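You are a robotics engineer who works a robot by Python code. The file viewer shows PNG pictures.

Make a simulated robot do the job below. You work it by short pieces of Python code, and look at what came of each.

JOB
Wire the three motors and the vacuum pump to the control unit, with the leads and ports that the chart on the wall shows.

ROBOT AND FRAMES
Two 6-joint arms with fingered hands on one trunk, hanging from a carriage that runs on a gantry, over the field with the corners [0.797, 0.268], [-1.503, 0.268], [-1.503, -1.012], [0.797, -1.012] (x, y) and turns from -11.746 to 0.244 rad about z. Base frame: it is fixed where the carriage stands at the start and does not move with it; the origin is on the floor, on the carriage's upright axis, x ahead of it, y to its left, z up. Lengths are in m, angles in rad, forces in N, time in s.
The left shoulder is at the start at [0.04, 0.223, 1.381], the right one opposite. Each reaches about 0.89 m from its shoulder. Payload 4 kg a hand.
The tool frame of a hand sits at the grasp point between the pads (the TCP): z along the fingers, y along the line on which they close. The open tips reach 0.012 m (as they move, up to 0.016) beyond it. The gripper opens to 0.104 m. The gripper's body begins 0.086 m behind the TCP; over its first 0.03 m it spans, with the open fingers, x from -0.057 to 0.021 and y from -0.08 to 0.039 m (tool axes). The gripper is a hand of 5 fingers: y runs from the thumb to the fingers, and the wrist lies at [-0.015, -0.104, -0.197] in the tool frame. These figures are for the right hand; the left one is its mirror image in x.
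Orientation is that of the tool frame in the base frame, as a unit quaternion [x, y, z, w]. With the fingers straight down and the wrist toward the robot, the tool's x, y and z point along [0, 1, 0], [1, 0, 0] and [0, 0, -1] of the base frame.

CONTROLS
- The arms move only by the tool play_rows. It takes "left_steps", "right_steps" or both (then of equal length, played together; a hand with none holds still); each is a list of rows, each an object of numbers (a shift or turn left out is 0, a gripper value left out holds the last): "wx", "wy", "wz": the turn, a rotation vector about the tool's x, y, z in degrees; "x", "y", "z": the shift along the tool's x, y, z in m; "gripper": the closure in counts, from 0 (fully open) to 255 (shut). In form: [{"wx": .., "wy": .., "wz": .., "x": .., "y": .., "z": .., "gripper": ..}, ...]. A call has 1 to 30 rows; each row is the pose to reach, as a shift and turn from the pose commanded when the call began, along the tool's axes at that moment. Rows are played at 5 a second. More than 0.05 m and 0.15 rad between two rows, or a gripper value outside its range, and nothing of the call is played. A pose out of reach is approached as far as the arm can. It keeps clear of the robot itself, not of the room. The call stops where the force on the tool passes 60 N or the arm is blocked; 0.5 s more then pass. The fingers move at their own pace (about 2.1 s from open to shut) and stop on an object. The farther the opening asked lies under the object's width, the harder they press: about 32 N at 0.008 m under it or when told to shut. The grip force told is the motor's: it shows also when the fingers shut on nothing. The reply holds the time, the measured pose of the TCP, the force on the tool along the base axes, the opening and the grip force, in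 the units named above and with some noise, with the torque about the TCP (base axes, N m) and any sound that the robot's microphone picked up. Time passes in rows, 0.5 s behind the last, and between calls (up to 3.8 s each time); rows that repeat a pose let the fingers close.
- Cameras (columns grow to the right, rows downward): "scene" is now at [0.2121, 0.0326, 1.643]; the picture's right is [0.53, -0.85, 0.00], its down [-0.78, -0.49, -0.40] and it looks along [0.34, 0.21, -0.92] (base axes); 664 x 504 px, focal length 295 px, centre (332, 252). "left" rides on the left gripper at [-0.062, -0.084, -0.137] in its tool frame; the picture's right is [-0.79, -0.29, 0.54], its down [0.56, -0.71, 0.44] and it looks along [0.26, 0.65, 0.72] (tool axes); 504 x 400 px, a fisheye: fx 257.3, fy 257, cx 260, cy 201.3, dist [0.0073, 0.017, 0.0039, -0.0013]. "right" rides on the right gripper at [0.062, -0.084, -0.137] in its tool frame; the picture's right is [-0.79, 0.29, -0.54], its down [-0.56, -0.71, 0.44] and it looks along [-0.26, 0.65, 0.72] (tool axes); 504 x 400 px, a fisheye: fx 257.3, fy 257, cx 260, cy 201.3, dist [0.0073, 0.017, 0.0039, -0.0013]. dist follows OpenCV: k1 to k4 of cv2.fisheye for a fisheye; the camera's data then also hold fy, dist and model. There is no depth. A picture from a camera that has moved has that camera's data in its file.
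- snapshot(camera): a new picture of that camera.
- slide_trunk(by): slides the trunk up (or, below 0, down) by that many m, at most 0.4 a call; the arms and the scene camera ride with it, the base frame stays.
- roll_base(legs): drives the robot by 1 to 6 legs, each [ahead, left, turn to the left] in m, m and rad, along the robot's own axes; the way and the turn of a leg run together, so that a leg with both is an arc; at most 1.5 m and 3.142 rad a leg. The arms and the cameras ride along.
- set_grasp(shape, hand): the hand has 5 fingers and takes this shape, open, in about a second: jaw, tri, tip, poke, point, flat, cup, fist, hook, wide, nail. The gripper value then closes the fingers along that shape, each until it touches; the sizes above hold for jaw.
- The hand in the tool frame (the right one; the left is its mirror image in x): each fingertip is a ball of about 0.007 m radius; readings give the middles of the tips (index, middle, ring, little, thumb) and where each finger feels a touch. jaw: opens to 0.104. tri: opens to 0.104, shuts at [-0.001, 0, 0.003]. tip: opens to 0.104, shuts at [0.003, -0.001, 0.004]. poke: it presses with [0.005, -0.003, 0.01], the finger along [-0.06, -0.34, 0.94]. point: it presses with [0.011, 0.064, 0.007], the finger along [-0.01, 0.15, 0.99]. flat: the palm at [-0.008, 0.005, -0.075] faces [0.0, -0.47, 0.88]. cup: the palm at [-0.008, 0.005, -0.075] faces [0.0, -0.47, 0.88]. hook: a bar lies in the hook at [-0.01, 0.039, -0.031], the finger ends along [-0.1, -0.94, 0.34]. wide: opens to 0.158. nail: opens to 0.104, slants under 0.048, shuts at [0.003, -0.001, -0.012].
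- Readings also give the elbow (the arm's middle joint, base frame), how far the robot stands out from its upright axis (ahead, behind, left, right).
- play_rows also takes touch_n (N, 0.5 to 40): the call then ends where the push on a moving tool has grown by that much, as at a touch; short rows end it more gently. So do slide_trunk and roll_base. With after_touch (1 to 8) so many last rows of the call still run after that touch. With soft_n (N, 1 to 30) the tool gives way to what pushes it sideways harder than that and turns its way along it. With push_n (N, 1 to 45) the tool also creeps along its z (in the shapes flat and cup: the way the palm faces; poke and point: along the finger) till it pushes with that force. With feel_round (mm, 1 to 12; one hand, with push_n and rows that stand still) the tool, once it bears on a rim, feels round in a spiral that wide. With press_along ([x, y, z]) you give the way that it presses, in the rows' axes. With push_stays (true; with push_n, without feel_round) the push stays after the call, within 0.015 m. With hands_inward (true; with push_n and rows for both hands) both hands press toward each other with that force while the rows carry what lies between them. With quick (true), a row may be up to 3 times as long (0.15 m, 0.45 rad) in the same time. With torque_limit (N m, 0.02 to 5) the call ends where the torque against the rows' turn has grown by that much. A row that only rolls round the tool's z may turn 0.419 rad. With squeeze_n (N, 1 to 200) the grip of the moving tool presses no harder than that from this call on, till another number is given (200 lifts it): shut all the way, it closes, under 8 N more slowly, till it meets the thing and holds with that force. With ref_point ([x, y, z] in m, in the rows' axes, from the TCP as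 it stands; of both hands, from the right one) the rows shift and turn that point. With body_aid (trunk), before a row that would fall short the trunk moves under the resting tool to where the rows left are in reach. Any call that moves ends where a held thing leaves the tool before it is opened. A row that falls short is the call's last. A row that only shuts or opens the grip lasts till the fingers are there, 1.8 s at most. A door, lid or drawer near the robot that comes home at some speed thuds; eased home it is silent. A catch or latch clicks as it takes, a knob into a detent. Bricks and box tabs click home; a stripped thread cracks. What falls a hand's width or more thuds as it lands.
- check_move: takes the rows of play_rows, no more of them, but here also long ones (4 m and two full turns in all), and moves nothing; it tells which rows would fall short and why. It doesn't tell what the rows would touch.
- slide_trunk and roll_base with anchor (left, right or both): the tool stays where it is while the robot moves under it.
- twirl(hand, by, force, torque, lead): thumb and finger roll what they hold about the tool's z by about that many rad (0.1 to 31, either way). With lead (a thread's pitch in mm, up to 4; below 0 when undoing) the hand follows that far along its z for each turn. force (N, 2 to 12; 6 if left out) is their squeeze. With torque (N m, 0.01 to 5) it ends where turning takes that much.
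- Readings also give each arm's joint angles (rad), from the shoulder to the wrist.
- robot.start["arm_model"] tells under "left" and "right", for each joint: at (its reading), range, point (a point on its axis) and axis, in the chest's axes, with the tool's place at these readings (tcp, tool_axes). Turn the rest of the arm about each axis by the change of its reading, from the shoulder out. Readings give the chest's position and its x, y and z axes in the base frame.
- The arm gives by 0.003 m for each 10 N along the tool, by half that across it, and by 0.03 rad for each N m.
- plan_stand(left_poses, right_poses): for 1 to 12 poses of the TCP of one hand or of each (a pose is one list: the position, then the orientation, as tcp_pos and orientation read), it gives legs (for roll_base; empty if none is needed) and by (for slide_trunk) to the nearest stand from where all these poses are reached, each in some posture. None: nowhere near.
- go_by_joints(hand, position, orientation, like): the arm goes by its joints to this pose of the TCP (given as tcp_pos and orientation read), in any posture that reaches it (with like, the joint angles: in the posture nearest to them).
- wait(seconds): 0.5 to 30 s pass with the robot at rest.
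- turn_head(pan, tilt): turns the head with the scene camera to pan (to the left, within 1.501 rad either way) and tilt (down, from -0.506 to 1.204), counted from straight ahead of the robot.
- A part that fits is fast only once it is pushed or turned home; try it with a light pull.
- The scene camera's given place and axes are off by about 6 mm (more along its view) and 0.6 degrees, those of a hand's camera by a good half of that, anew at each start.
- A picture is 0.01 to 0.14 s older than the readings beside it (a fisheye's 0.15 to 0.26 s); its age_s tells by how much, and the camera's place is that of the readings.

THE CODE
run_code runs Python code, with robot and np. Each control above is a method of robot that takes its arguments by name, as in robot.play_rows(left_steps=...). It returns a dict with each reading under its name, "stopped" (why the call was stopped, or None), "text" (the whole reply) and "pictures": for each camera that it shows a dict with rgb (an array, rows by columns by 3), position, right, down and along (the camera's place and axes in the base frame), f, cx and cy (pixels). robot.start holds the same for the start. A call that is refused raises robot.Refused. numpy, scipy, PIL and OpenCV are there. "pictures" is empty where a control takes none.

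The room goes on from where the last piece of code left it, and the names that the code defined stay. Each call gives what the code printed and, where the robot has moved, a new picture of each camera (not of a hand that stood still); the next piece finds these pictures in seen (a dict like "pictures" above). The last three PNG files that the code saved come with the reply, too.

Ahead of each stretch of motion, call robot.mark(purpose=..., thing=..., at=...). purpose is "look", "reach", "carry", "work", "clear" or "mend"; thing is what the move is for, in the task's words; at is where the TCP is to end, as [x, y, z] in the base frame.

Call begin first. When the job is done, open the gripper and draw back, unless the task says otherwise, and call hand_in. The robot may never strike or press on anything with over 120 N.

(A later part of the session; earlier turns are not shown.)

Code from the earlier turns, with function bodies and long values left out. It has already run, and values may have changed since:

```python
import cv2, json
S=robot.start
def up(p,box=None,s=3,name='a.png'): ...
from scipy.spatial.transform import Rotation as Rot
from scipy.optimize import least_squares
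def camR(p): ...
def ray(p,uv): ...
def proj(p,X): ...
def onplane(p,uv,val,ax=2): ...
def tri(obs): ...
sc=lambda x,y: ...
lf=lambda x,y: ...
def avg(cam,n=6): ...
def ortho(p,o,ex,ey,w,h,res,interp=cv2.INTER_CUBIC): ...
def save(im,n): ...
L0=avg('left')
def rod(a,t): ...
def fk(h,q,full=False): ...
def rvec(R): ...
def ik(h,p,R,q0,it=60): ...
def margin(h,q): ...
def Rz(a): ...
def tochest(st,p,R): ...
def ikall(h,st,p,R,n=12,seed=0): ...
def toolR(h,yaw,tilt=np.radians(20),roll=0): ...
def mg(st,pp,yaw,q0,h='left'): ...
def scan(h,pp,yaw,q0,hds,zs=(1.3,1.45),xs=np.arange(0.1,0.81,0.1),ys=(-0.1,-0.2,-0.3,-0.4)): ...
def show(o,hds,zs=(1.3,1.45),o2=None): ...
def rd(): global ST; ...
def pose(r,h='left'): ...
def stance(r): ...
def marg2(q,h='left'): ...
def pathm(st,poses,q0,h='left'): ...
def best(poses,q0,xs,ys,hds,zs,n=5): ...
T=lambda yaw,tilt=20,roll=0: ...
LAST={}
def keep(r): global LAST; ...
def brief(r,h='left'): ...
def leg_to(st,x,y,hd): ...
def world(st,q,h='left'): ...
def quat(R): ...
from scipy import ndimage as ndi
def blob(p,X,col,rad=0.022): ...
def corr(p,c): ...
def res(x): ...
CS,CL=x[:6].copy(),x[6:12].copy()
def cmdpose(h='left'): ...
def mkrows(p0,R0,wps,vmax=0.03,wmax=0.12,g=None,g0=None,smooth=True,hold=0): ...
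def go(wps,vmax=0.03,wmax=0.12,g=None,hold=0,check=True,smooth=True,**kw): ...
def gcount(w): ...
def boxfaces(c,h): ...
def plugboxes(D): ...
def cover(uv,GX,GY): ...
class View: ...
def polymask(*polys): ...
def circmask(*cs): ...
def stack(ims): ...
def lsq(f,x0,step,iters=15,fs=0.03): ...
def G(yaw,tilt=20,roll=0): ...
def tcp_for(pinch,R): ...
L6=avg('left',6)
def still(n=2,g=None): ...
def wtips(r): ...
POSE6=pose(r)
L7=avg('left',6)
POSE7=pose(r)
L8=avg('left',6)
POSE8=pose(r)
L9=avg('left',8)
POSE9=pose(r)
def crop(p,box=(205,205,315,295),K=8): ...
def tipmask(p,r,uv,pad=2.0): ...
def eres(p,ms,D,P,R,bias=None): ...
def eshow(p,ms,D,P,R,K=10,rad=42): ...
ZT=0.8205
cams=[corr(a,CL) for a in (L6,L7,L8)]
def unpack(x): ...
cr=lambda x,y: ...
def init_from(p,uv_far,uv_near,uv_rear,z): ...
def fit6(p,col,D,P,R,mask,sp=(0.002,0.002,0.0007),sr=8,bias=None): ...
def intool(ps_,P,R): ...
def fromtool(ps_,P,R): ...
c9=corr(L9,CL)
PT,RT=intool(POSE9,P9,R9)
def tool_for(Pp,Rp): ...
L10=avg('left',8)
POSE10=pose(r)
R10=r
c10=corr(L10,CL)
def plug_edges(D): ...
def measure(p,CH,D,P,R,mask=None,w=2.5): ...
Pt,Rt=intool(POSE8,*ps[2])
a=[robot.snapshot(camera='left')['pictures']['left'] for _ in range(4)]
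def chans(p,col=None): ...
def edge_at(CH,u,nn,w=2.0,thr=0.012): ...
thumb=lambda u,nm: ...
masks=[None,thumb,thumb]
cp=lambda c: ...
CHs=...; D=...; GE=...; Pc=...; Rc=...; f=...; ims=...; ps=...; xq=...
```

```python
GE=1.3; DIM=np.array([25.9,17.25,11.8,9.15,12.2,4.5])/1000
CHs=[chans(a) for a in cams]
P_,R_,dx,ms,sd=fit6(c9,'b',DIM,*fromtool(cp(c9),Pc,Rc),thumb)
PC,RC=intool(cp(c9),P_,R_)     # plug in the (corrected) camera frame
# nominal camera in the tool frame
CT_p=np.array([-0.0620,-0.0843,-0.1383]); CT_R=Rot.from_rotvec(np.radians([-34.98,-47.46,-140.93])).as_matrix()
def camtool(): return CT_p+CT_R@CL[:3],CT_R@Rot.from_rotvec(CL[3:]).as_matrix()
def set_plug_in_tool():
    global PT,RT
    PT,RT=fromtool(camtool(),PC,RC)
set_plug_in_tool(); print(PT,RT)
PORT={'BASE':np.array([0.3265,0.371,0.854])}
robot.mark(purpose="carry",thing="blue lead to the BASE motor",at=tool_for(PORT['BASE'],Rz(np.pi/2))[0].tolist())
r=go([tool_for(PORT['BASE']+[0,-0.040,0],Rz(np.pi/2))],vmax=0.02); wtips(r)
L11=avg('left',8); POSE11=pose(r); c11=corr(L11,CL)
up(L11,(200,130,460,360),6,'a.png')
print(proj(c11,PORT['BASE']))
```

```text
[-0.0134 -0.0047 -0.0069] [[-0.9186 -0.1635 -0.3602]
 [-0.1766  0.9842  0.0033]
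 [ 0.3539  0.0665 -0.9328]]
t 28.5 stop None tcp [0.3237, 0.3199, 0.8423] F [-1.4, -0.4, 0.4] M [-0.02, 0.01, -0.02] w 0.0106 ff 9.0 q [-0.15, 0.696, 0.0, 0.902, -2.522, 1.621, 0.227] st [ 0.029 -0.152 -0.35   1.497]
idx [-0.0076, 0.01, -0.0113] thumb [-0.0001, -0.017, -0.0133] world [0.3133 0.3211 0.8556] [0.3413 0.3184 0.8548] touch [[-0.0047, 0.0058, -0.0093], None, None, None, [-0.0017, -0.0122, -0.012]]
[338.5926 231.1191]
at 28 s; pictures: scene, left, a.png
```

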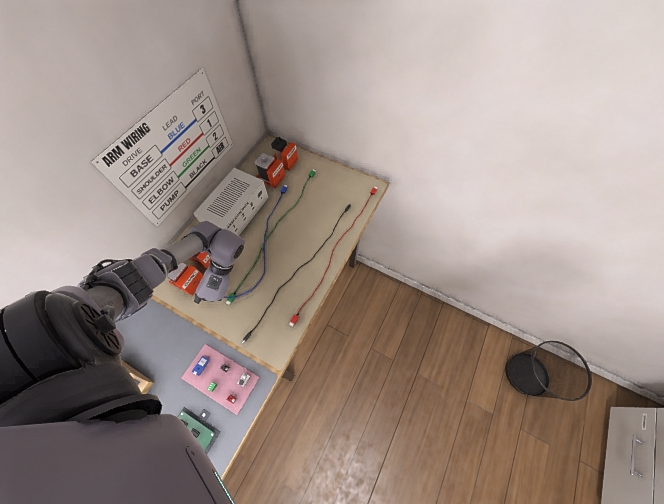

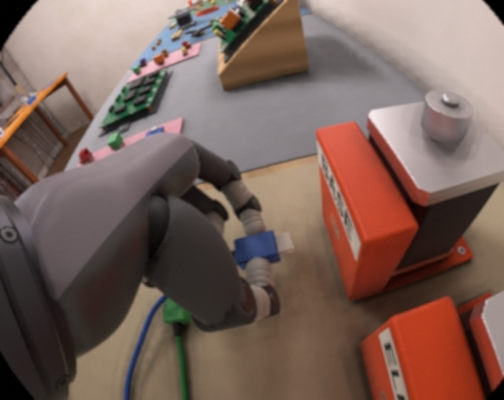

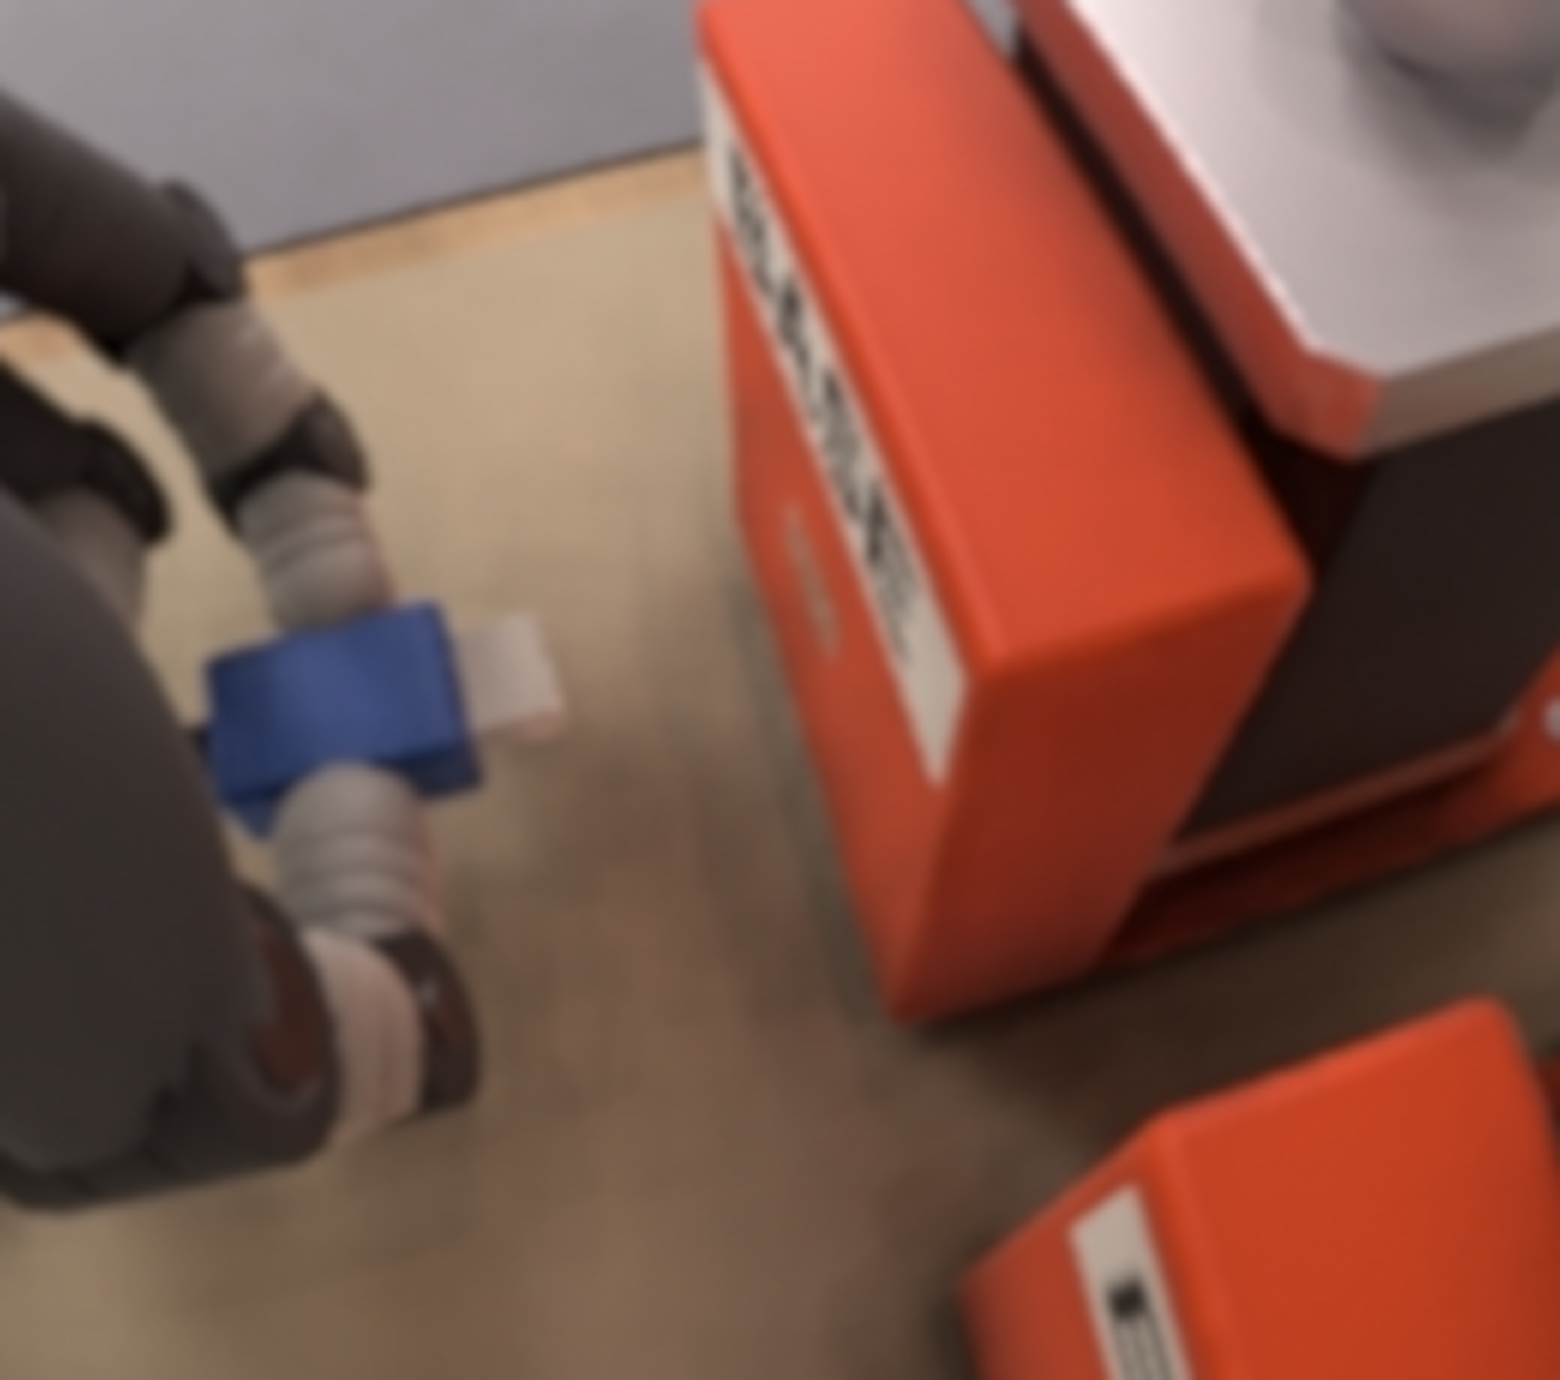

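```python
a7=lambda x,y:np.array([(x+.5)/7-.5+390,(y+.5)/7-.5+150]); a6=lambda x,y:np.array([(x+.5)/6-.5+200,(y+.5)/6-.5+130])
cor={'port':((253,657),(810,585)),'BL':((84,572),(738,520)),'BR':((281,1052),(901,1024)),'lab BR':((448,846),(937,788)),'lab TR':((526,757),(968,682)),'top back R':((757,675),(1312,583)),'M2 BL':((355,1283),(959,1292)),'M2 lab BL':((582,1187),(1070,1229)),'M2 lab TL':((688,1128),(1133,1186))}
for k,(a,b) in cor.items():
    X,e=tri([(c10,a7(*a)),(c11,a6(*b))]); print(k,X,e,'| z-plane' ,onplane(c10,a7(*a),ZT).round(4),onplane(c11,a6(*b),ZT).round(4))
print(POSE11[1].T@(L11['position']-POSE11[0]))
P_,R_,dx,ms,sd=fit6(c11,'b',DIM,*fromtool(cp(c11),PC,RC),thumb); print(dx,sd,P_,Rot.from_matrix(R_).as_euler('ZYX',degrees=True))
save(ortho(c11,(0.27,0.369,0.94),(1,0,0),(0,0,-1),0.2,0.13,0.00015),'b.png')
save(eshow(c11,ms,DIM,P_,R_),'a.png')
```

```text
port [0.3293 0.3673 0.8633] [1.22, 1.6] | z-plane [0.3128 0.3884 0.8205] [0.3039 0.3757 0.8205]
BL [0.2948 0.3685 0.8252] [0.28, 0.34] | z-plane [0.2927 0.3704 0.8205] [0.2915 0.3694 0.8205]
BR [0.3636 0.37   0.8212] [1.51, 1.92] | z-plane [0.3648 0.3698 0.8205] [0.3622 0.3704 0.8205]
lab BR [0.3617 0.3676 0.884 ] [2.42, 3.46] | z-plane [0.3474 0.4032 0.8205] [0.3355 0.3826 0.8205]
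lab TR [0.362  0.3677 0.9024] [2.07, 3.13] | z-plane [0.3399 0.4205 0.8205] [0.323  0.3908 0.8205]
top back R [0.3649 0.39   0.9083] [2.21, 3.43] | z-plane [0.3421 0.4633 0.8205] [0.3235 0.4401 0.8205]
M2 BL [0.394  0.3689 0.8206] [1.07, 1.38] | z-plane [0.3949 0.3688 0.8205] [0.3931 0.369  0.8205]
M2 lab BL [0.3955 0.369  0.8787] [2.16, 3.16] | z-plane [0.395  0.4019 0.8205] [0.3899 0.3822 0.8205]
M2 lab TL [0.3956 0.3688 0.8989] [2.29, 3.6] | z-plane [0.3939 0.4194 0.8205] [0.3875 0.3902 0.8205]
[-0.0632 -0.0837 -0.1381]
[ 0.0055  0.7628 -0.772  -1.3812 -0.8345  1.3581] 0.3547402039114571 [0.325  0.3319 0.8529] [91.563  -0.7846 -1.6727]
at 28 s; pictures: b.png, a.png
```

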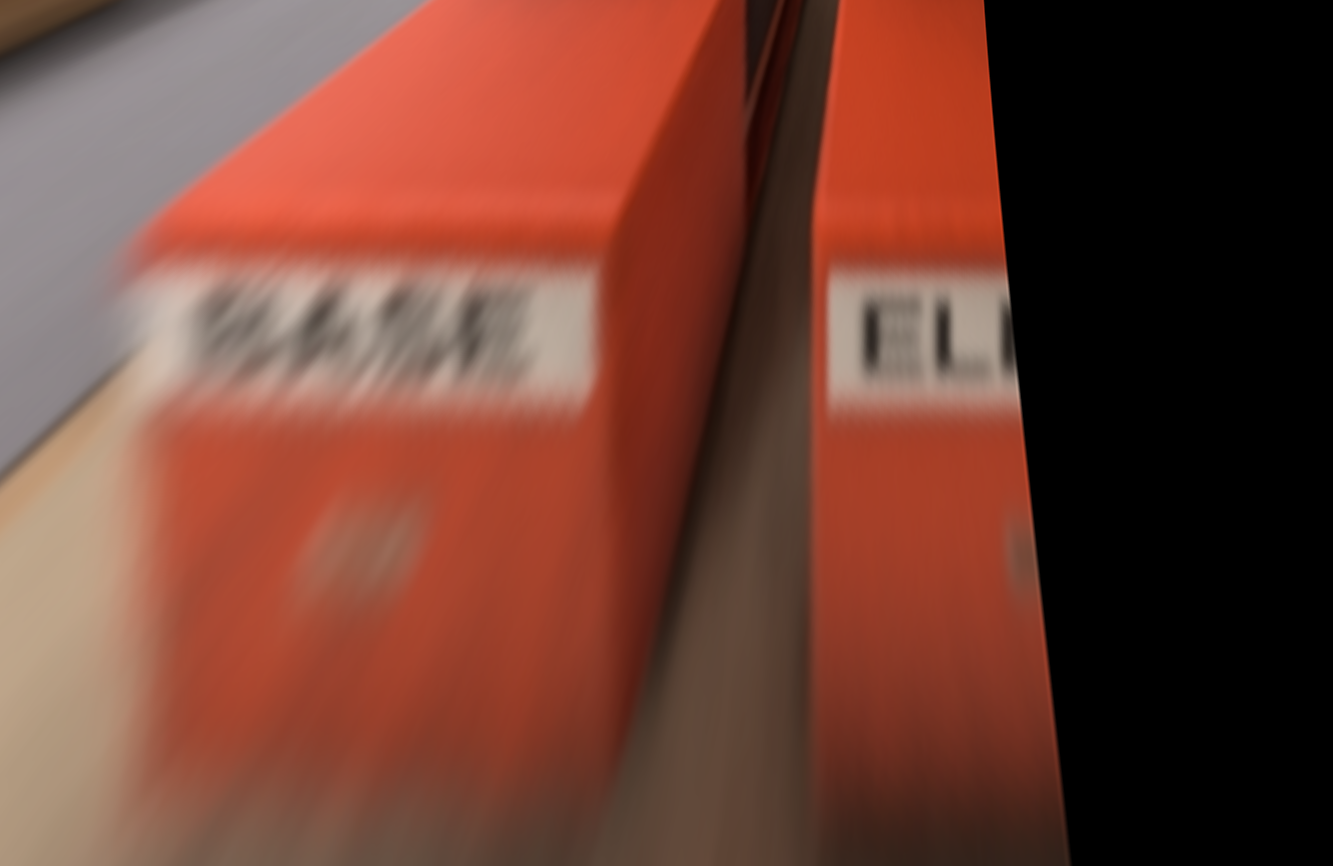

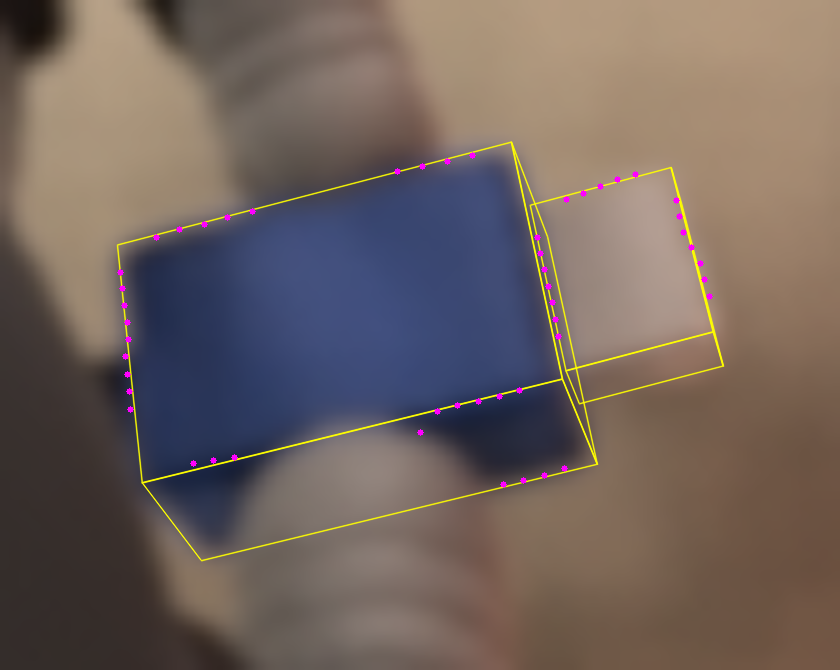

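```python
def shift(p,d):
    q=dict(p); q['position']=p['position']+np.asarray(d[:3])/1000; R2=Rot.from_rotvec(np.radians(d[3:6])).as_matrix()@camR(p)
    q['right'],q['down'],q['along']=R2[:,0],R2[:,1],R2[:,2]; return q
def seg_measure(p,CH,a,b,n=10,w=2.5,rng=(0.12,0.88)):
    out=[]
    for s_ in np.linspace(*rng,n):
        u=proj(p,a+(b-a)*s_); t=proj(p,a+(b-a)*(s_+0.01))-u; t/=np.linalg.norm(t); nn=np.array([-t[1],t[0]])
        if not(6<u[0]<497 and 6<u[1]<393 and np.hypot(u[0]-260,u[1]-201)<283): continue
        e=edge_at(CH,u,nn,w,0.02)
        if e: out.append((s_,u+e[0]*nn,nn))
    return out
def motor_edges(xc,yf,m):
    W,H,Dp,Wl,zl0,zl1=m; l,r_=xc-W/2,xc+W/2; A=lambda *v:np.array(v)
    return {'bot':(A(l,yf,ZT),A(r_,yf,ZT)),'left':(A(l,yf,ZT),A(l,yf,ZT+0.055)),'topleft':(A(l,yf,ZT+H),A(l,yf+Dp,ZT+H)),'topback':(A(l,yf+Dp,ZT+H),A(r_,yf+Dp,ZT+H)),
            'rback':(A(r_,yf+Dp,ZT+.02),A(r_,yf+Dp,ZT+H)),'rbot':(A(r_,yf,ZT),A(r_,yf+Dp,ZT)),
            'lb':(A(xc-Wl/2,yf,ZT+zl0),A(xc+Wl/2,yf,ZT+zl0)),'lt':(A(xc-Wl/2,yf,ZT+zl1),A(xc+Wl/2,yf,ZT+zl1)),'ll':(A(xc-Wl/2,yf,ZT+zl0),A(xc-Wl/2,yf,ZT+zl1)),'lr':(A(xc+Wl/2,yf,ZT+zl0),A(xc+Wl/2,yf,ZT+zl1))}
def portblob(p,uv,R=16,mode='sat'):
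    K=4; M=np.array([[K,0,(R-uv[0])*K],[0,K,(R-uv[1])*K]],float); im=cv2.warpAffine(p['rgb'].astype(np.float32),M,(2*R*K+1,2*R*K+1),flags=cv2.INTER_CUBIC)
    s_=(im[...,0]-im[...,1]) if mode=='sat' else im.mean(2)
    ker=cv2.getStructuringElement(cv2.MORPH_ELLIPSE,(11*K+1,11*K+1)); d=cv2.morphologyEx(s_,cv2.MORPH_CLOSE,ker)-s_
    Y,X=np.mgrid[:d.shape[0],:d.shape[1]]; near=np.hypot(X-R*K,Y-R*K)<3.5*K; i=np.argmax(np.where(near,d,0)); pk=d.flat[i]
    lab,_=ndi.label(d>pk*0.5); m=lab==lab.flat[i]; w=(d-pk*0.5)*m
    return (np.array([(w*X).sum(),(w*Y).sum()])/w.sum()-R*K)/K+uv,m.sum()/K/K
use=[(0,0,'bot left topleft topback rback rbot lb lt lr'),(0,1,'bot left topleft lb lt ll'),(1,0,'bot left topleft topback rback rbot lb lt lr'),(1,1,'bot left topleft topback lb lt ll')]
pics=[c10,c11]; CH2=[chans(c) for c in pics]
pb=[(0,0,portblob(c10,a7(253,657))),(0,1,portblob(c10,a7(590,1557))),(1,0,(a6(810,585),0))]
print(pb, 'auto',portblob(c11,a6(810,585),14), a7(253,657),a7(590,1557))
xm=np.r_[328.5,431,369.3,369.3, 71,86,22,67,58.5,79.5,37.5, 1,0,0,0,0,0, -0.0,0,0,0,0,0]
xm[11]=-1.2; xm[17]=1.2
def unm(x): return [motor_edges(x[i]/1000,x[2+i]/1000,x[4:10]/1000) for i in (0,1)],[shift(pics[i],x[11+6*i:17+6*i]) for i in (0,1)]
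for it in range(4):
    E,cs=unm(xm); MM=[(pi,mi,nm,seg_measure(cs[pi],CH2[pi],*E[mi][nm],w=3.5 if it<2 else 2)) for pi,mi,nms in use for nm in nms.split()]
    def f(x,det=False):
        E,cs=unm(x); o=[]
        for pi,mi,nm,ms in MM:
            a,b=E[mi][nm]; e=[(u-proj(cs[pi],a+(b-a)*s_))@nn/0.5 for s_,u,nn in ms]; o+=e
            if det: print(pi,mi,nm,len(e),np.round(np.median(e)*0.5,2) if e else '')
        for pi,mi,(uv,_) in pb: o+=list((proj(cs[pi],[x[mi]/1000,x[2+mi]/1000,ZT+x[10]/1000])-uv)/0.25)
        return np.r_[o,x[11:14]/0.8,x[14:17]/0.2,x[17:20]/0.8,x[20:23]/0.2,(x[14:17]-x[20:23])/0.15]
    s=least_squares(f,xm,loss='soft_l1'); xm=s.x
print(xm); print(f(xm,True)[-21:]); print(np.sqrt(np.diag(np.linalg.inv(s.jac.T@s.jac))))
E,cs=unm(xm); ims=[]
for pi in (0,1):
    x0,y0,K=(390,150,5) if pi==0 else (300,110,4); im=crop(pics[pi],(x0,y0,504,400),K).copy(); tf=lambda u:np.round(((u-[x0,y0]+.5)*K-.5)).astype(np.int32)
    for p2,mi,nm,ms in MM:
        if p2!=pi: continue
        a,b=E[mi][nm]; cv2.polylines(im,[tf(proj(cs[pi],a+(b-a)*np.linspace(0,1,12)[:,None]))],False,(0,255,255),1,cv2.LINE_AA)
        for m in ms: cv2.circle(im,tuple(tf(m[1]).tolist()),2,(0,0,255),-1)
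    ims.append(im[:1160])
save(np.concatenate(ims,1),'a.png')
```

```text
[(0, 0, (array([425.635 , 243.7867]), np.float64(70.3125))), (0, 1, (array([473.7566, 371.8494]), np.float64(101.1875))), (1, 0, (array([334.5833, 227.0833]), 0))] auto (array([334.6843, 226.4941]), np.float64(76.0)) [425.7143 243.4286] [473.8571 372.    ]
[326.5521 428.4138 368.1227 368.2418  72.7225  83.9565  23.5398  67.4138  59.1474  78.7915  37.6203  -0.8173   0.0301   0.6178  -0.1219  -0.028
   0.7353   0.8174  -0.0301  -0.9997  -0.2304   0.1203   0.2635]
0 0 bot 10 0.15
0 0 left 10 0.54
0 0 topleft 10 -0.17
0 0 topback 10 0.23
0 0 rback 10 0.21
0 0 rbot 10 -0.1
0 0 lb 10 -0.05
0 0 lt 10 -0.04
0 0 lr 10 0.06
0 1 bot 8 0.04
0 1 left 10 -0.25
0 1 topleft 2 -0.18
0 1 lb 5 -0.15
0 1 lt 2 0.29
0 1 ll 10 0.12
1 0 bot 10 0.13
1 0 left 10 0.21
1 0 topleft 10 0.0
1 0 topback 10 0.0
1 0 rback 10 0.16
1 0 rbot 10 -0.08
1 0 lb 10 0.27
1 0 lt 10 -0.11
1 0 lr 10 -0.12
1 1 bot 4 -0.41
1 1 left 10 0.38
1 1 topleft 10 -0.12
1 1 topback 4 0.17
1 1 lb 4 0.15
1 1 lt 3 0.02
1 1 ll 10 -0.05
[ 1.2512  0.8358  0.5931 -2.0199  3.9734  0.3811 -1.0217  0.0376  0.7722 -0.6094 -0.1399  3.6764  1.0218 -0.0376 -1.2496 -1.1521  0.6017  1.3175
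  0.7236 -0.9888  3.1452]
[1.1121 0.9941 0.7421 0.7535 0.4379 0.4588 0.1586 0.4265 0.4259 0.495  0.4259 0.9849 0.6337 0.9747 0.1514 0.0994 0.1179 0.9849 0.6337 0.783  0.1054
 0.0931 0.0978]
at 28 s; pictures: a.png
```

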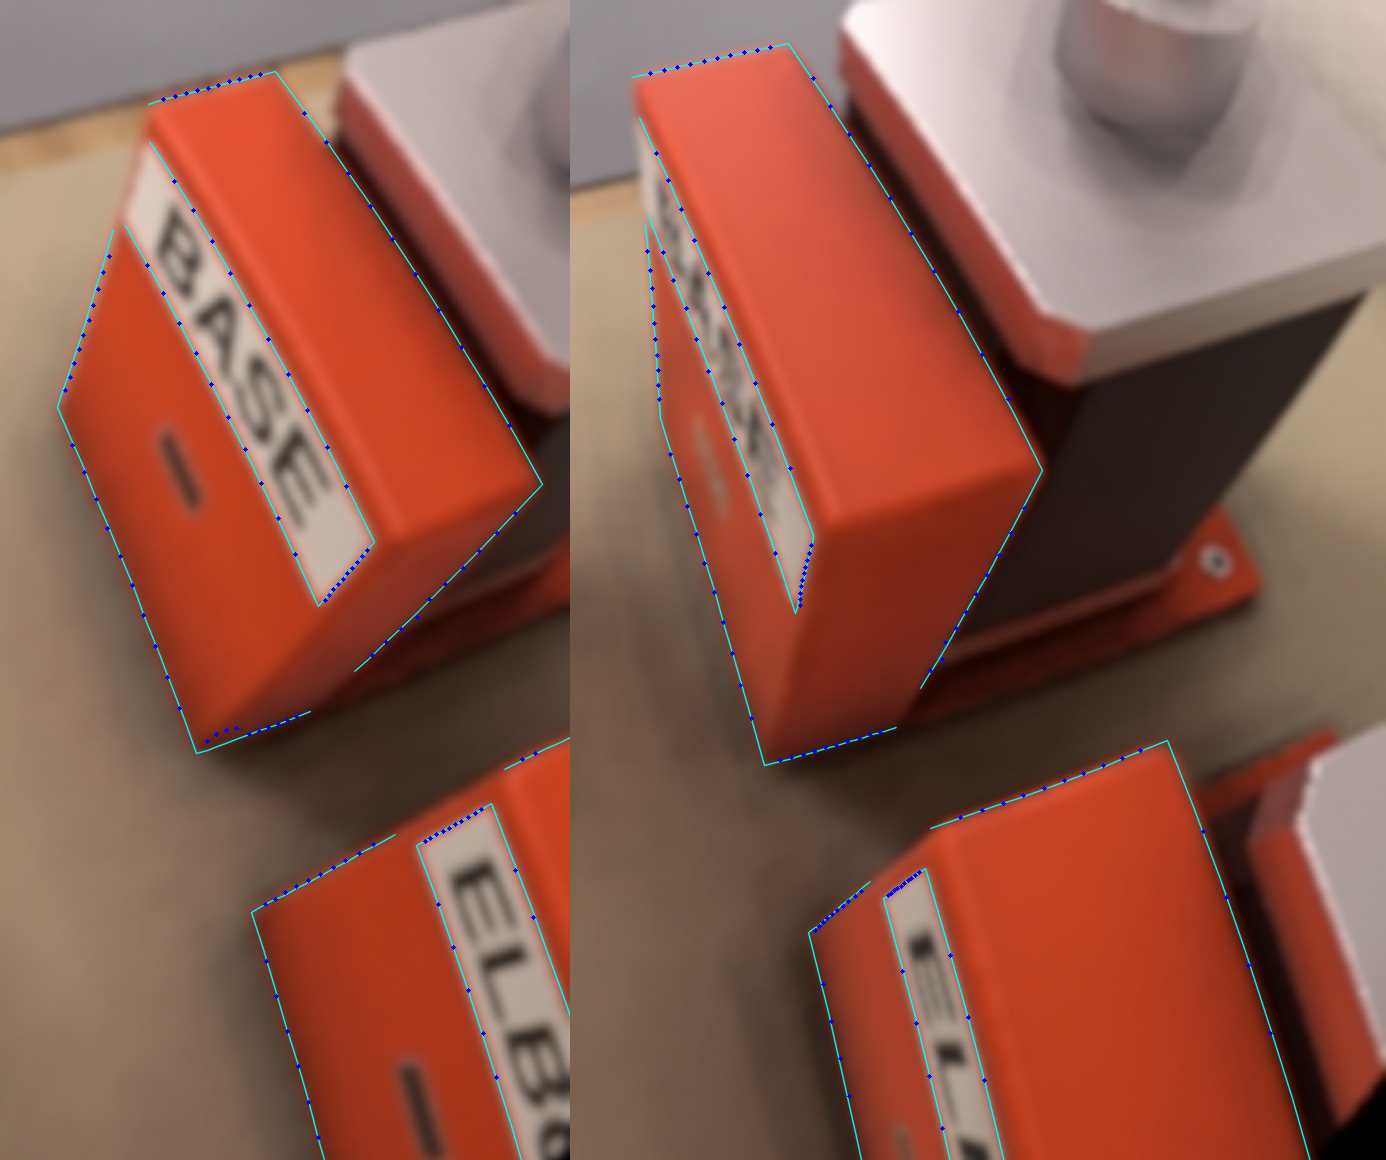

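```python
MOT=xm[4:10].copy()/1000; HP=0.0377
PORT['BASE']=np.array([0.3263,0.3681,ZT+HP]); PORT['ELBOW']=np.array([0.4284,0.3682,ZT+HP])
cc=cs[1]; Pp,Rp=fromtool(cp(cc),PC,RC); P_,R_,dx,ms,sd=fit6(cc,'b',DIM,Pp,Rp,thumb)
port=onplane(cc,(334.65,226.7),ZT+HP); print('port',port,'plug',Pp,P_,Rot.from_matrix(Rp).as_euler('ZYX',degrees=True))
tipA=Pp+Rp@[DIM[3],0,0]; tipB=P_+R_@[DIM[3],0,0]; print(tipA,tipB)
tip=(tipA+tipB)/2; dlt=port-tip; print('delta',dlt)
p0,R0_=cmdpose(); tipw=p0+R0_@(PT+RT@[DIM[3],0,0])
dR=Rz(np.radians(-1.0))
R1=dR@R0_; p1=tipw+dlt+[0,-0.005,0]-dR@(tipw-p0)
robot.mark(purpose="work",thing="blue lead into the BASE motor",at=(p1+[0,0.014,0]).tolist())
r=go([(p1,R1)],vmax=0.012,squeeze_n=25,g=255); wtips(r)
L12=avg('left',6); c12=corr(L12,CL); up(L12,(220,170,350,300),10,'a.png')
```

```text
port [0.3261 0.3677 0.8582] plug [0.3263 0.331  0.8529] [0.3256 0.331  0.8521] [90.4547  0.2564 -0.1607]
[0.3263 0.3401 0.8529] [0.3253 0.3401 0.8522]
delta [0.0003 0.0276 0.0056]
t 29.5 stop None tcp [0.3228, 0.3442, 0.8481] F [-0.2, 0.6, -1.6] M [-0.01, -0.01, -0.01] w 0.0112 ff 11.2 q [-0.162, 0.733, 0.0, 0.88, -2.505, 1.6, 0.176] st [ 0.029 -0.152 -0.35   1.497]
idx [-0.0074, 0.0093, -0.0117] thumb [-0.0007, -0.0175, -0.0138] world [0.3132 0.3454 0.8617] [0.3408 0.3427 0.8612] touch [[-0.0055, 0.006, -0.0097], None, None, None, [-0.0011, -0.0111, -0.0128]]
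at 30 s; pictures: scene, left, a.png
```

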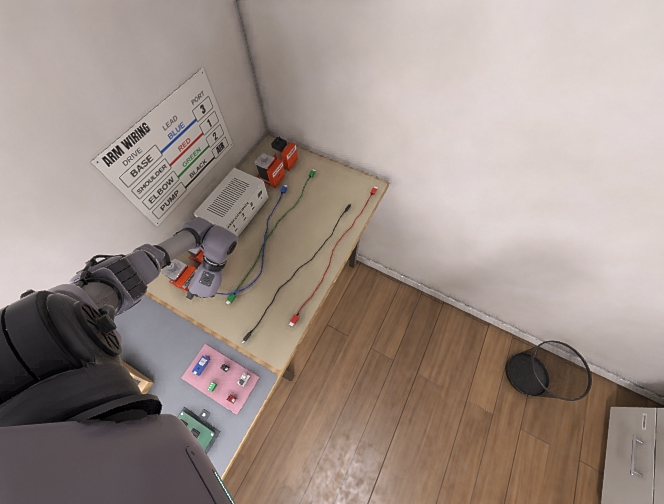

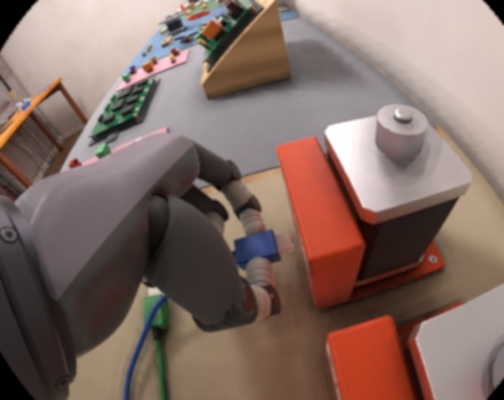

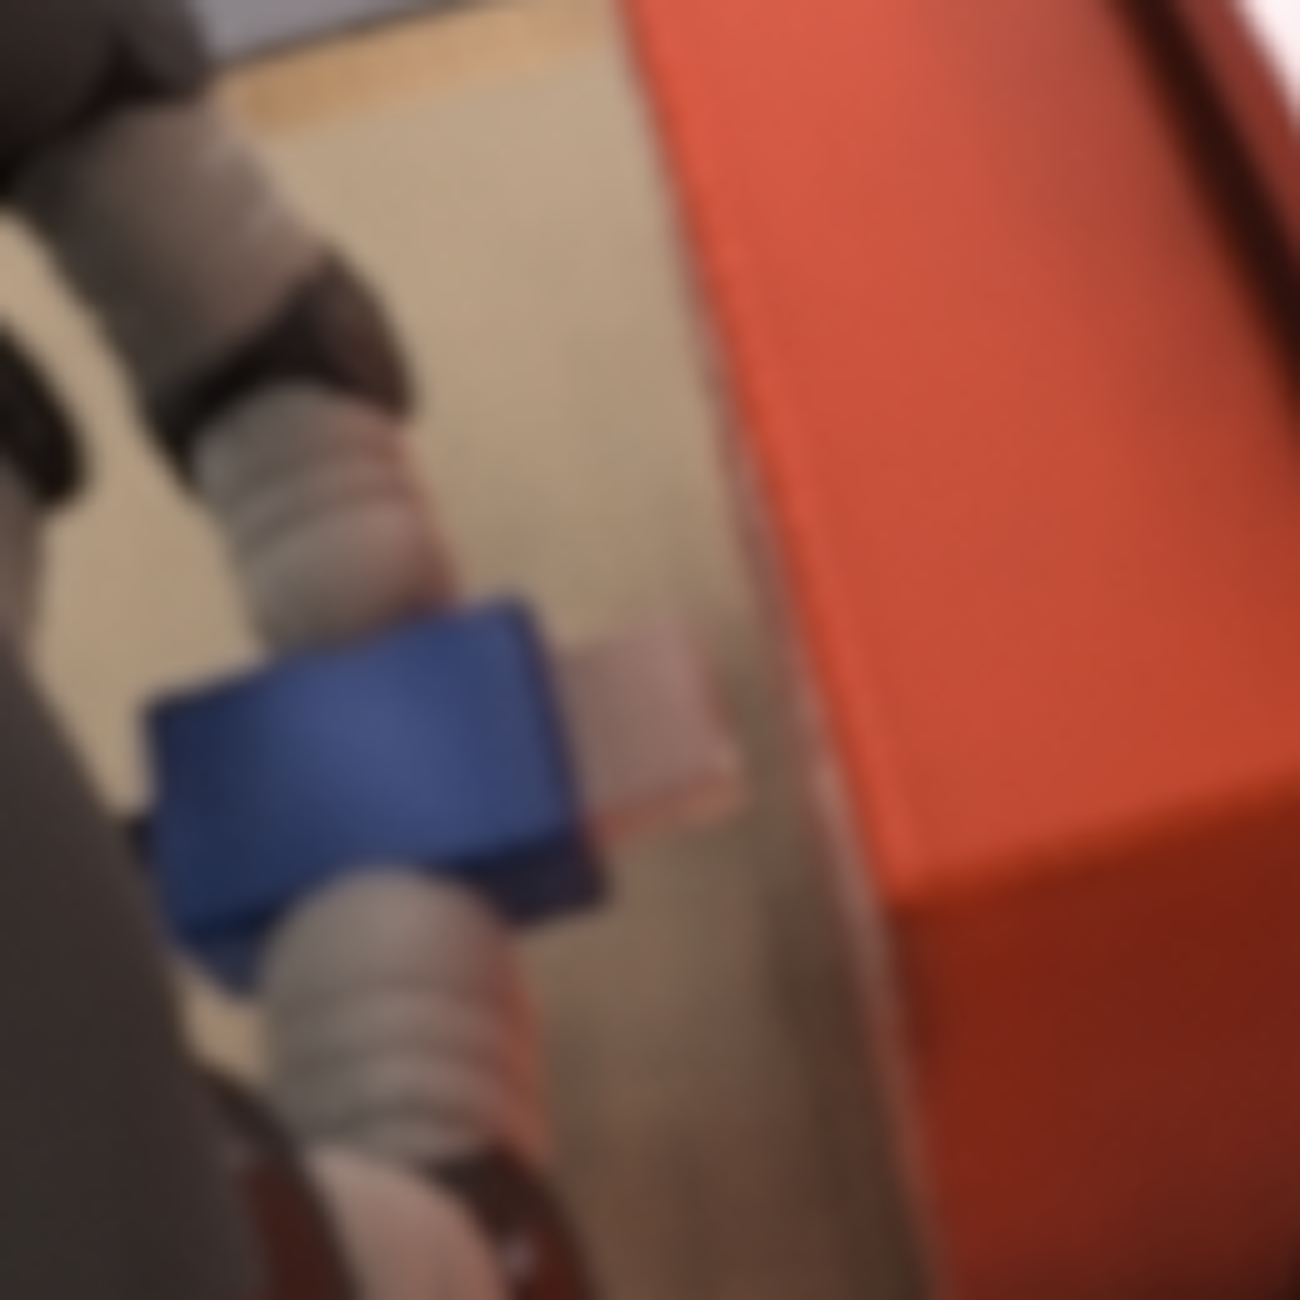

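```python
def localize(c,segs,rot0=(-0.2,0.05,0.4),sp=1.2,sr=0.15,verbose=True):
    CH=chans(c); x=np.r_[0,0,0,rot0]
    for it in range(4):
        cc=shift(c,x); MM=[(a,b,seg_measure(cc,CH,a,b,w=4 if it<2 else 2)) for a,b in segs]
        def f(x):
            cc=shift(c,x); return np.r_[[(u-proj(cc,a+(b-a)*s_))@nn/0.6 for a,b,ms in MM for s_,u,nn in ms],x[:3]/sp,(x[3:]-rot0)/sr]
        s=least_squares(f,x,loss='soft_l1'); x=s.x
    cc=shift(c,x)
    if verbose: print('shift',x.round(2),'edge res',[round(float(np.median([(u-proj(cc,a+(b-a)*s_))@nn for s_,u,nn in ms])),2) if ms else None for a,b,ms in MM])
    return cc
def msegs(name,which):
    E=motor_edges(XC[name],PORT[name][1],MOT); return [E[k] for k in which.split()]
XC={'BASE':0.32655,'ELBOW':0.4284}
def plug_now(cc,col='b',upd=False):
    Pp,Rp=fromtool(cp(cc),PC,RC); P_,R_,dx,ms,sd=fit6(cc,col,DIM,Pp,Rp,thumb)
    print('in-hand change',dx.round(2),round(sd,2),'ypr',Rot.from_matrix(Rp).as_euler('ZYX',degrees=True).round(1),Rot.from_matrix(R_).as_euler('ZYX',degrees=True).round(1))
    return Pp,Rp,P_,R_,ms
cc=localize(c12,msegs('BASE','topleft topback rback rbot')+msegs('ELBOW','topleft topback left'))
Pp,Rp,P_,R_,ms=plug_now(cc)
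print('tip-port',(Pp+Rp@[DIM[3],0,0]-PORT['BASE'])*1000,(P_+R_@[DIM[3],0,0]-PORT['BASE'])*1000)
```

```text
shift [ 1.34  0.93 -0.06 -0.41 -0.07  0.39] edge res [-0.09, 0.27, 0.38, 0.05, -0.12, 0.53, 0.07]
in-hand change [-0.14  1.61 -1.76 -1.89 -0.35  2.49] 0.3 ypr [89.3  0.5 -0.3] [91.8  0.2 -2.1]
tip-port [ 1.226  -5.2151  0.9005] [-0.7719 -5.3519 -0.8134]
at 30 s; pictures: none, as the robot has not moved
```

```python
def rel(d,dR=None,about=None):
    p0,R0_=cmdpose()
    if dR is None: return (p0+np.asarray(d),R0_)
    a=p0+R0_@(PT+RT@[DIM[3],0,0]) if about is None else about
    return (a+np.asarray(d)-dR@(a-p0),dR@R0_)
y_start=LAST['left_tcp_pos'][1]
r=go([rel([0,0.003,0],Rz(np.radians(-1.2))),rel([0,0.015,0],Rz(np.radians(-1.2)))],vmax=0.0015,smooth=False,touch_n=4); wtips(r)
print('advance',r['left_tcp_pos'][1]-y_start,[l for l in r['text'].split('\n') if 'sound' in l or 'click' in l])
L13=avg('left',6); c13=corr(L13,CL); up(L13,(220,170,350,300),10,'a.png')
```

```text
t 31.6 stop stopped in row 8 (left hand): the force on the tool changed by as much as was asked; the commanded pose now lies on the row's line, as far along as the tool got tcp [0.3235, 0.351, 0.8489] F [-0.3, -0.9, -0.3] M [0.0, 0.0, 0.01] w 0.0104 ff 25.0 q [-0.168, 0.738, 0.0, 0.88, -2.51, 1.593, 0.161] st [ 0.029 -0.152 -0.35   1.497]
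idx [-0.007, 0.0099, -0.0115] thumb [0.0003, -0.0166, -0.013] world [0.3133 0.352  0.8621] [0.3406 0.3484 0.861 ] touch [[-0.0047, 0.0062, -0.0084], None, None, None, [-0.0013, -0.0121, -0.0091]]
advance 0.006799999999999973 []
at 32 s; pictures: scene, left, a.png
```

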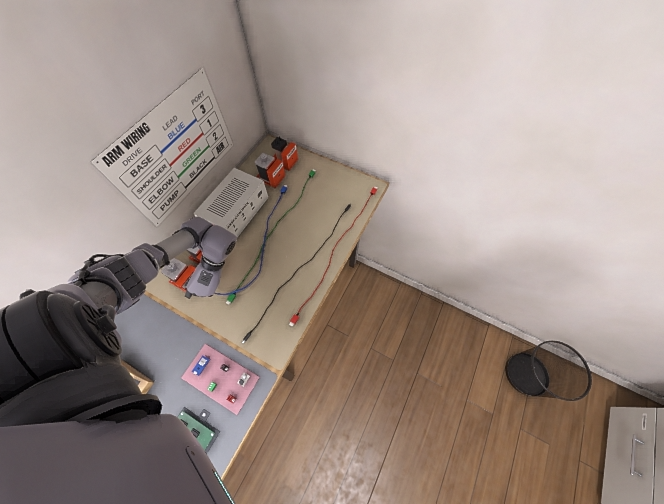

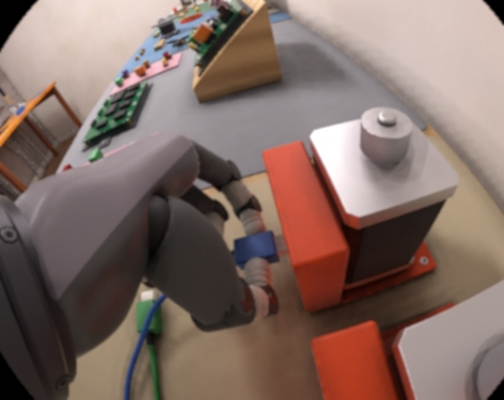

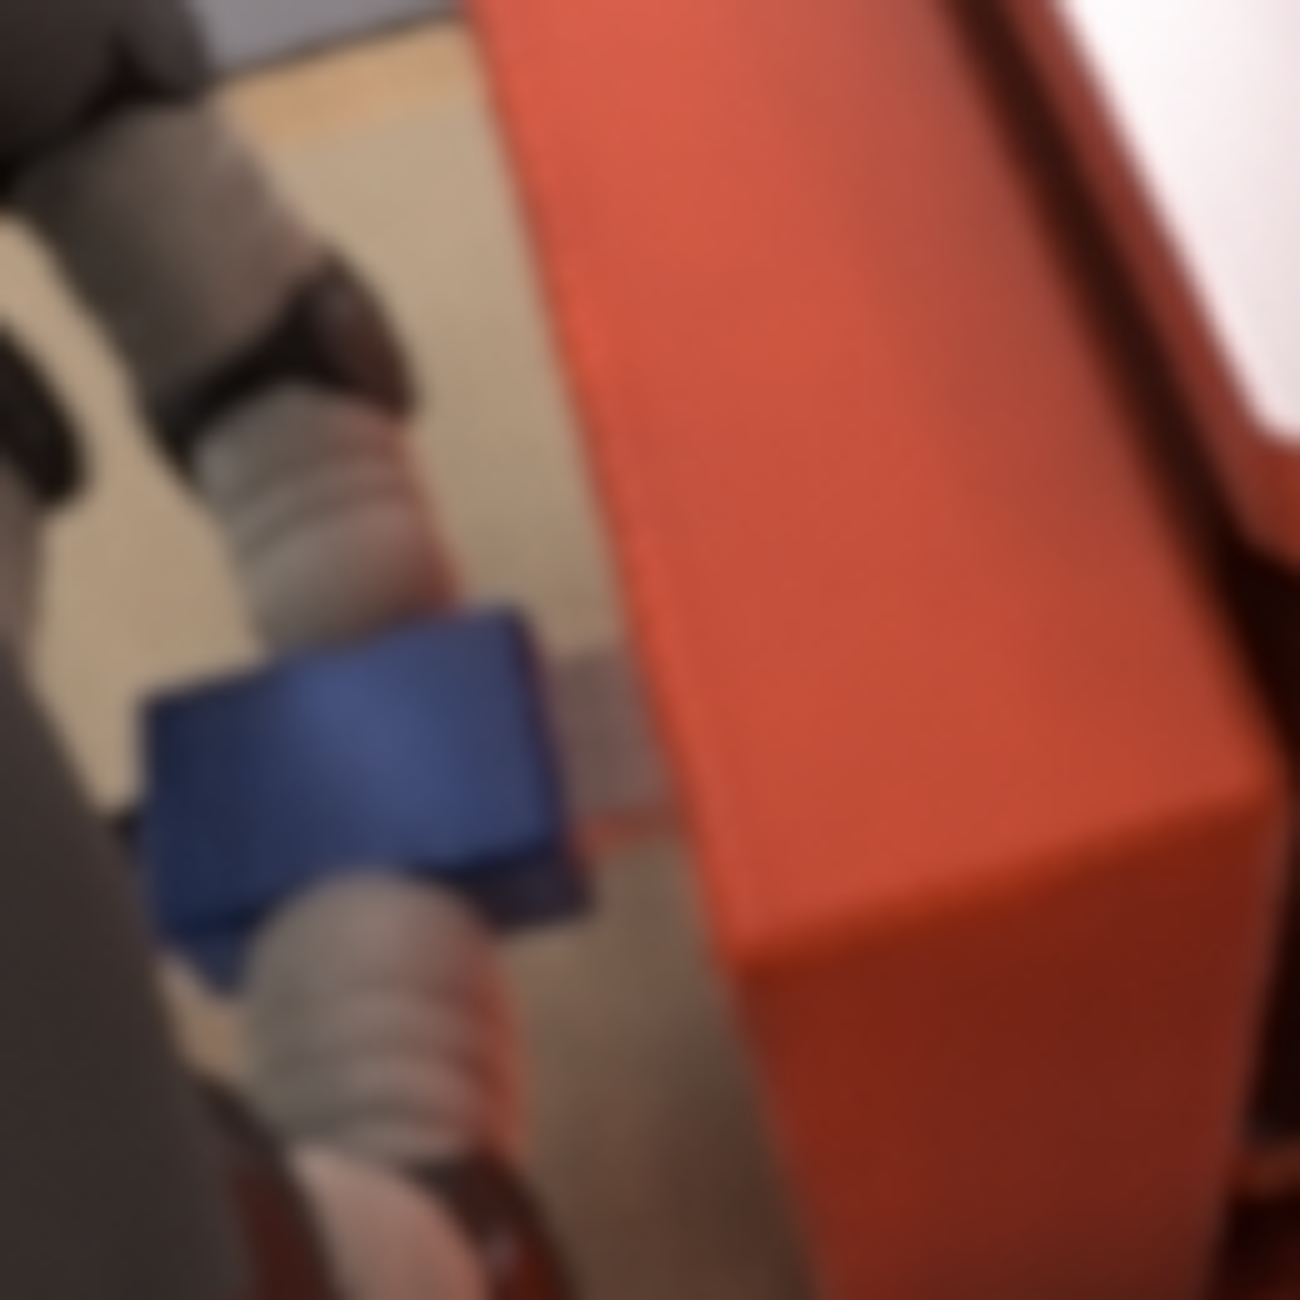

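```python
def plug_edges(D):
    Lb,Wb,Hb,Lm,Wm,Hm=D; w,h,m,k=Wb/2,Hb/2,Wm/2,Hm/2
    E={'far':((-Lb,w,h),(0,w,h),'c',(0.1,0.9),14),
            'ridge':((-Lb,-w,h),(0,-w,h),'v',(0.08,0.9),18),
            'low':((-Lb,-w,-h),(0,-w,-h),'c',(0.06,0.92),18),
            'rear':((-Lb,-w,h),(-Lb,w,h),'c',(0.3,0.88),9),
            'root':((0,-m,k),(0,m,k),'l',(0.2,0.8),7),
            'tip':((Lm,-m,k),(Lm,m,k),'l',(0.2,0.8),7),
            'mfar':((0,m,k),(Lm,m,k),'l',(0.25,0.75),5)}
    return E
thumb_in=lambda u,nm: thumb(u+[1,0],nm) or nm in('tip','mfar')
def status(L_,segs,name,mask=thumb_in):
    cc=localize(corr(L_,CL),segs); Pp,Rp=fromtool(cp(cc),PC,RC); P_,R_,dx,ms,sd=fit6(cc,None,DIM,Pp,Rp,mask,sp=(0.003,0.001,0.0003))
    print('in-hand change',dx.round(2),round(sd,2),'ypr',Rot.from_matrix(R_).as_euler('ZYX',degrees=True).round(1),'body front - port (mm)',((P_-PORT[name])*1000).round(1),'tip',((P_+R_@[DIM[3],0,0]-PORT[name])*1000).round(1))
    save(eshow(cc,ms,DIM,P_,R_),'b.png'); return cc,P_,R_
SG=msegs('BASE','topleft topback rback rbot')+msegs('ELBOW','topleft topback')
_=status(L13,SG,'BASE')
```

```text
shift [ 0.42 -5.56 -0.52  2.53  0.06  0.09] edge res [0.21, -0.19, -1.5, 0.1, 0.1, -0.71]
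in-hand change [-0.71  0.43 -0.17 -1.17 -5.44 -1.54] 0.33 ypr [86.4 -8.  -1.1] body front - port (mm) [-0.1 -8.   0.1] tip [0.5 1.  1.4]
at 32 s; pictures: b.png
```

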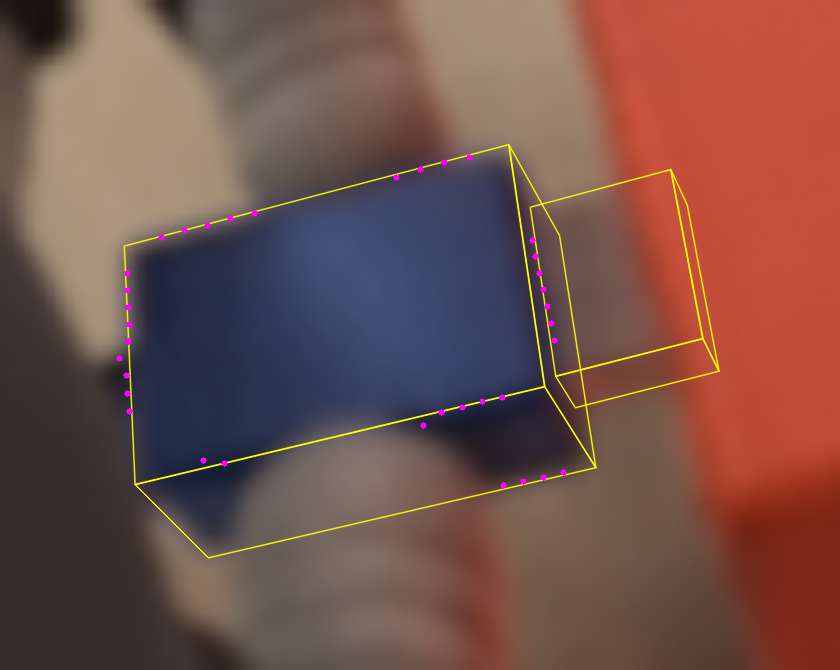

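```python
def extra(r):
    skip=('clock','left_','right_','trunk travel','robot x','stands out','chest','head pan','left joints allow','right joints allow')
    print([l for l in r['text'].split('\n') if not l.startswith(skip)])
p_a,R_a=cmdpose()
r=keep(robot.play_rows(left_steps=still(3),push_n=14,feel_round=3,press_along=(R_a.T@[0,1.,0]).tolist())); brief(r); wtips(r); extra(r)
print('moved',(pose(r)[0]-p_a)*1000)
L14=avg('left',6); up(L14,(220,170,350,300),10,'a.png')
```

```text
t 38.4 stop stopped in row 3 (left hand): it sank and bears again, or is held from two sides; the commanded pose is now the measured one tcp [0.3238, 0.3595, 0.8493] F [1.0, -5.5, -1.7] M [0.06, 0.0, -0.03] w 0.01 ff 24.9 q [-0.199, 0.73, 0.0, 0.942, -2.594, 1.567, 0.26] st [ 0.029 -0.152 -0.35   1.497]
idx [-0.0071, 0.0093, -0.0115] thumb [0.0011, -0.016, -0.0129] world [0.3136 0.3595 0.8622] [0.3398 0.3545 0.8613] touch [[-0.0048, 0.0057, -0.0094], None, None, None, [-0.0001, -0.0114, -0.0104]]
['the left tool went since the first touch: [0.0005, 0.0089, 0.0006]', 'heard: snap', 'stopped in row 3 (left hand): it sank and bears again, or is held from two sides; the commanded pose is now the measured one']
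moved [0.3 8.5 0.4]
at 38 s; pictures: scene, left, a.png
```

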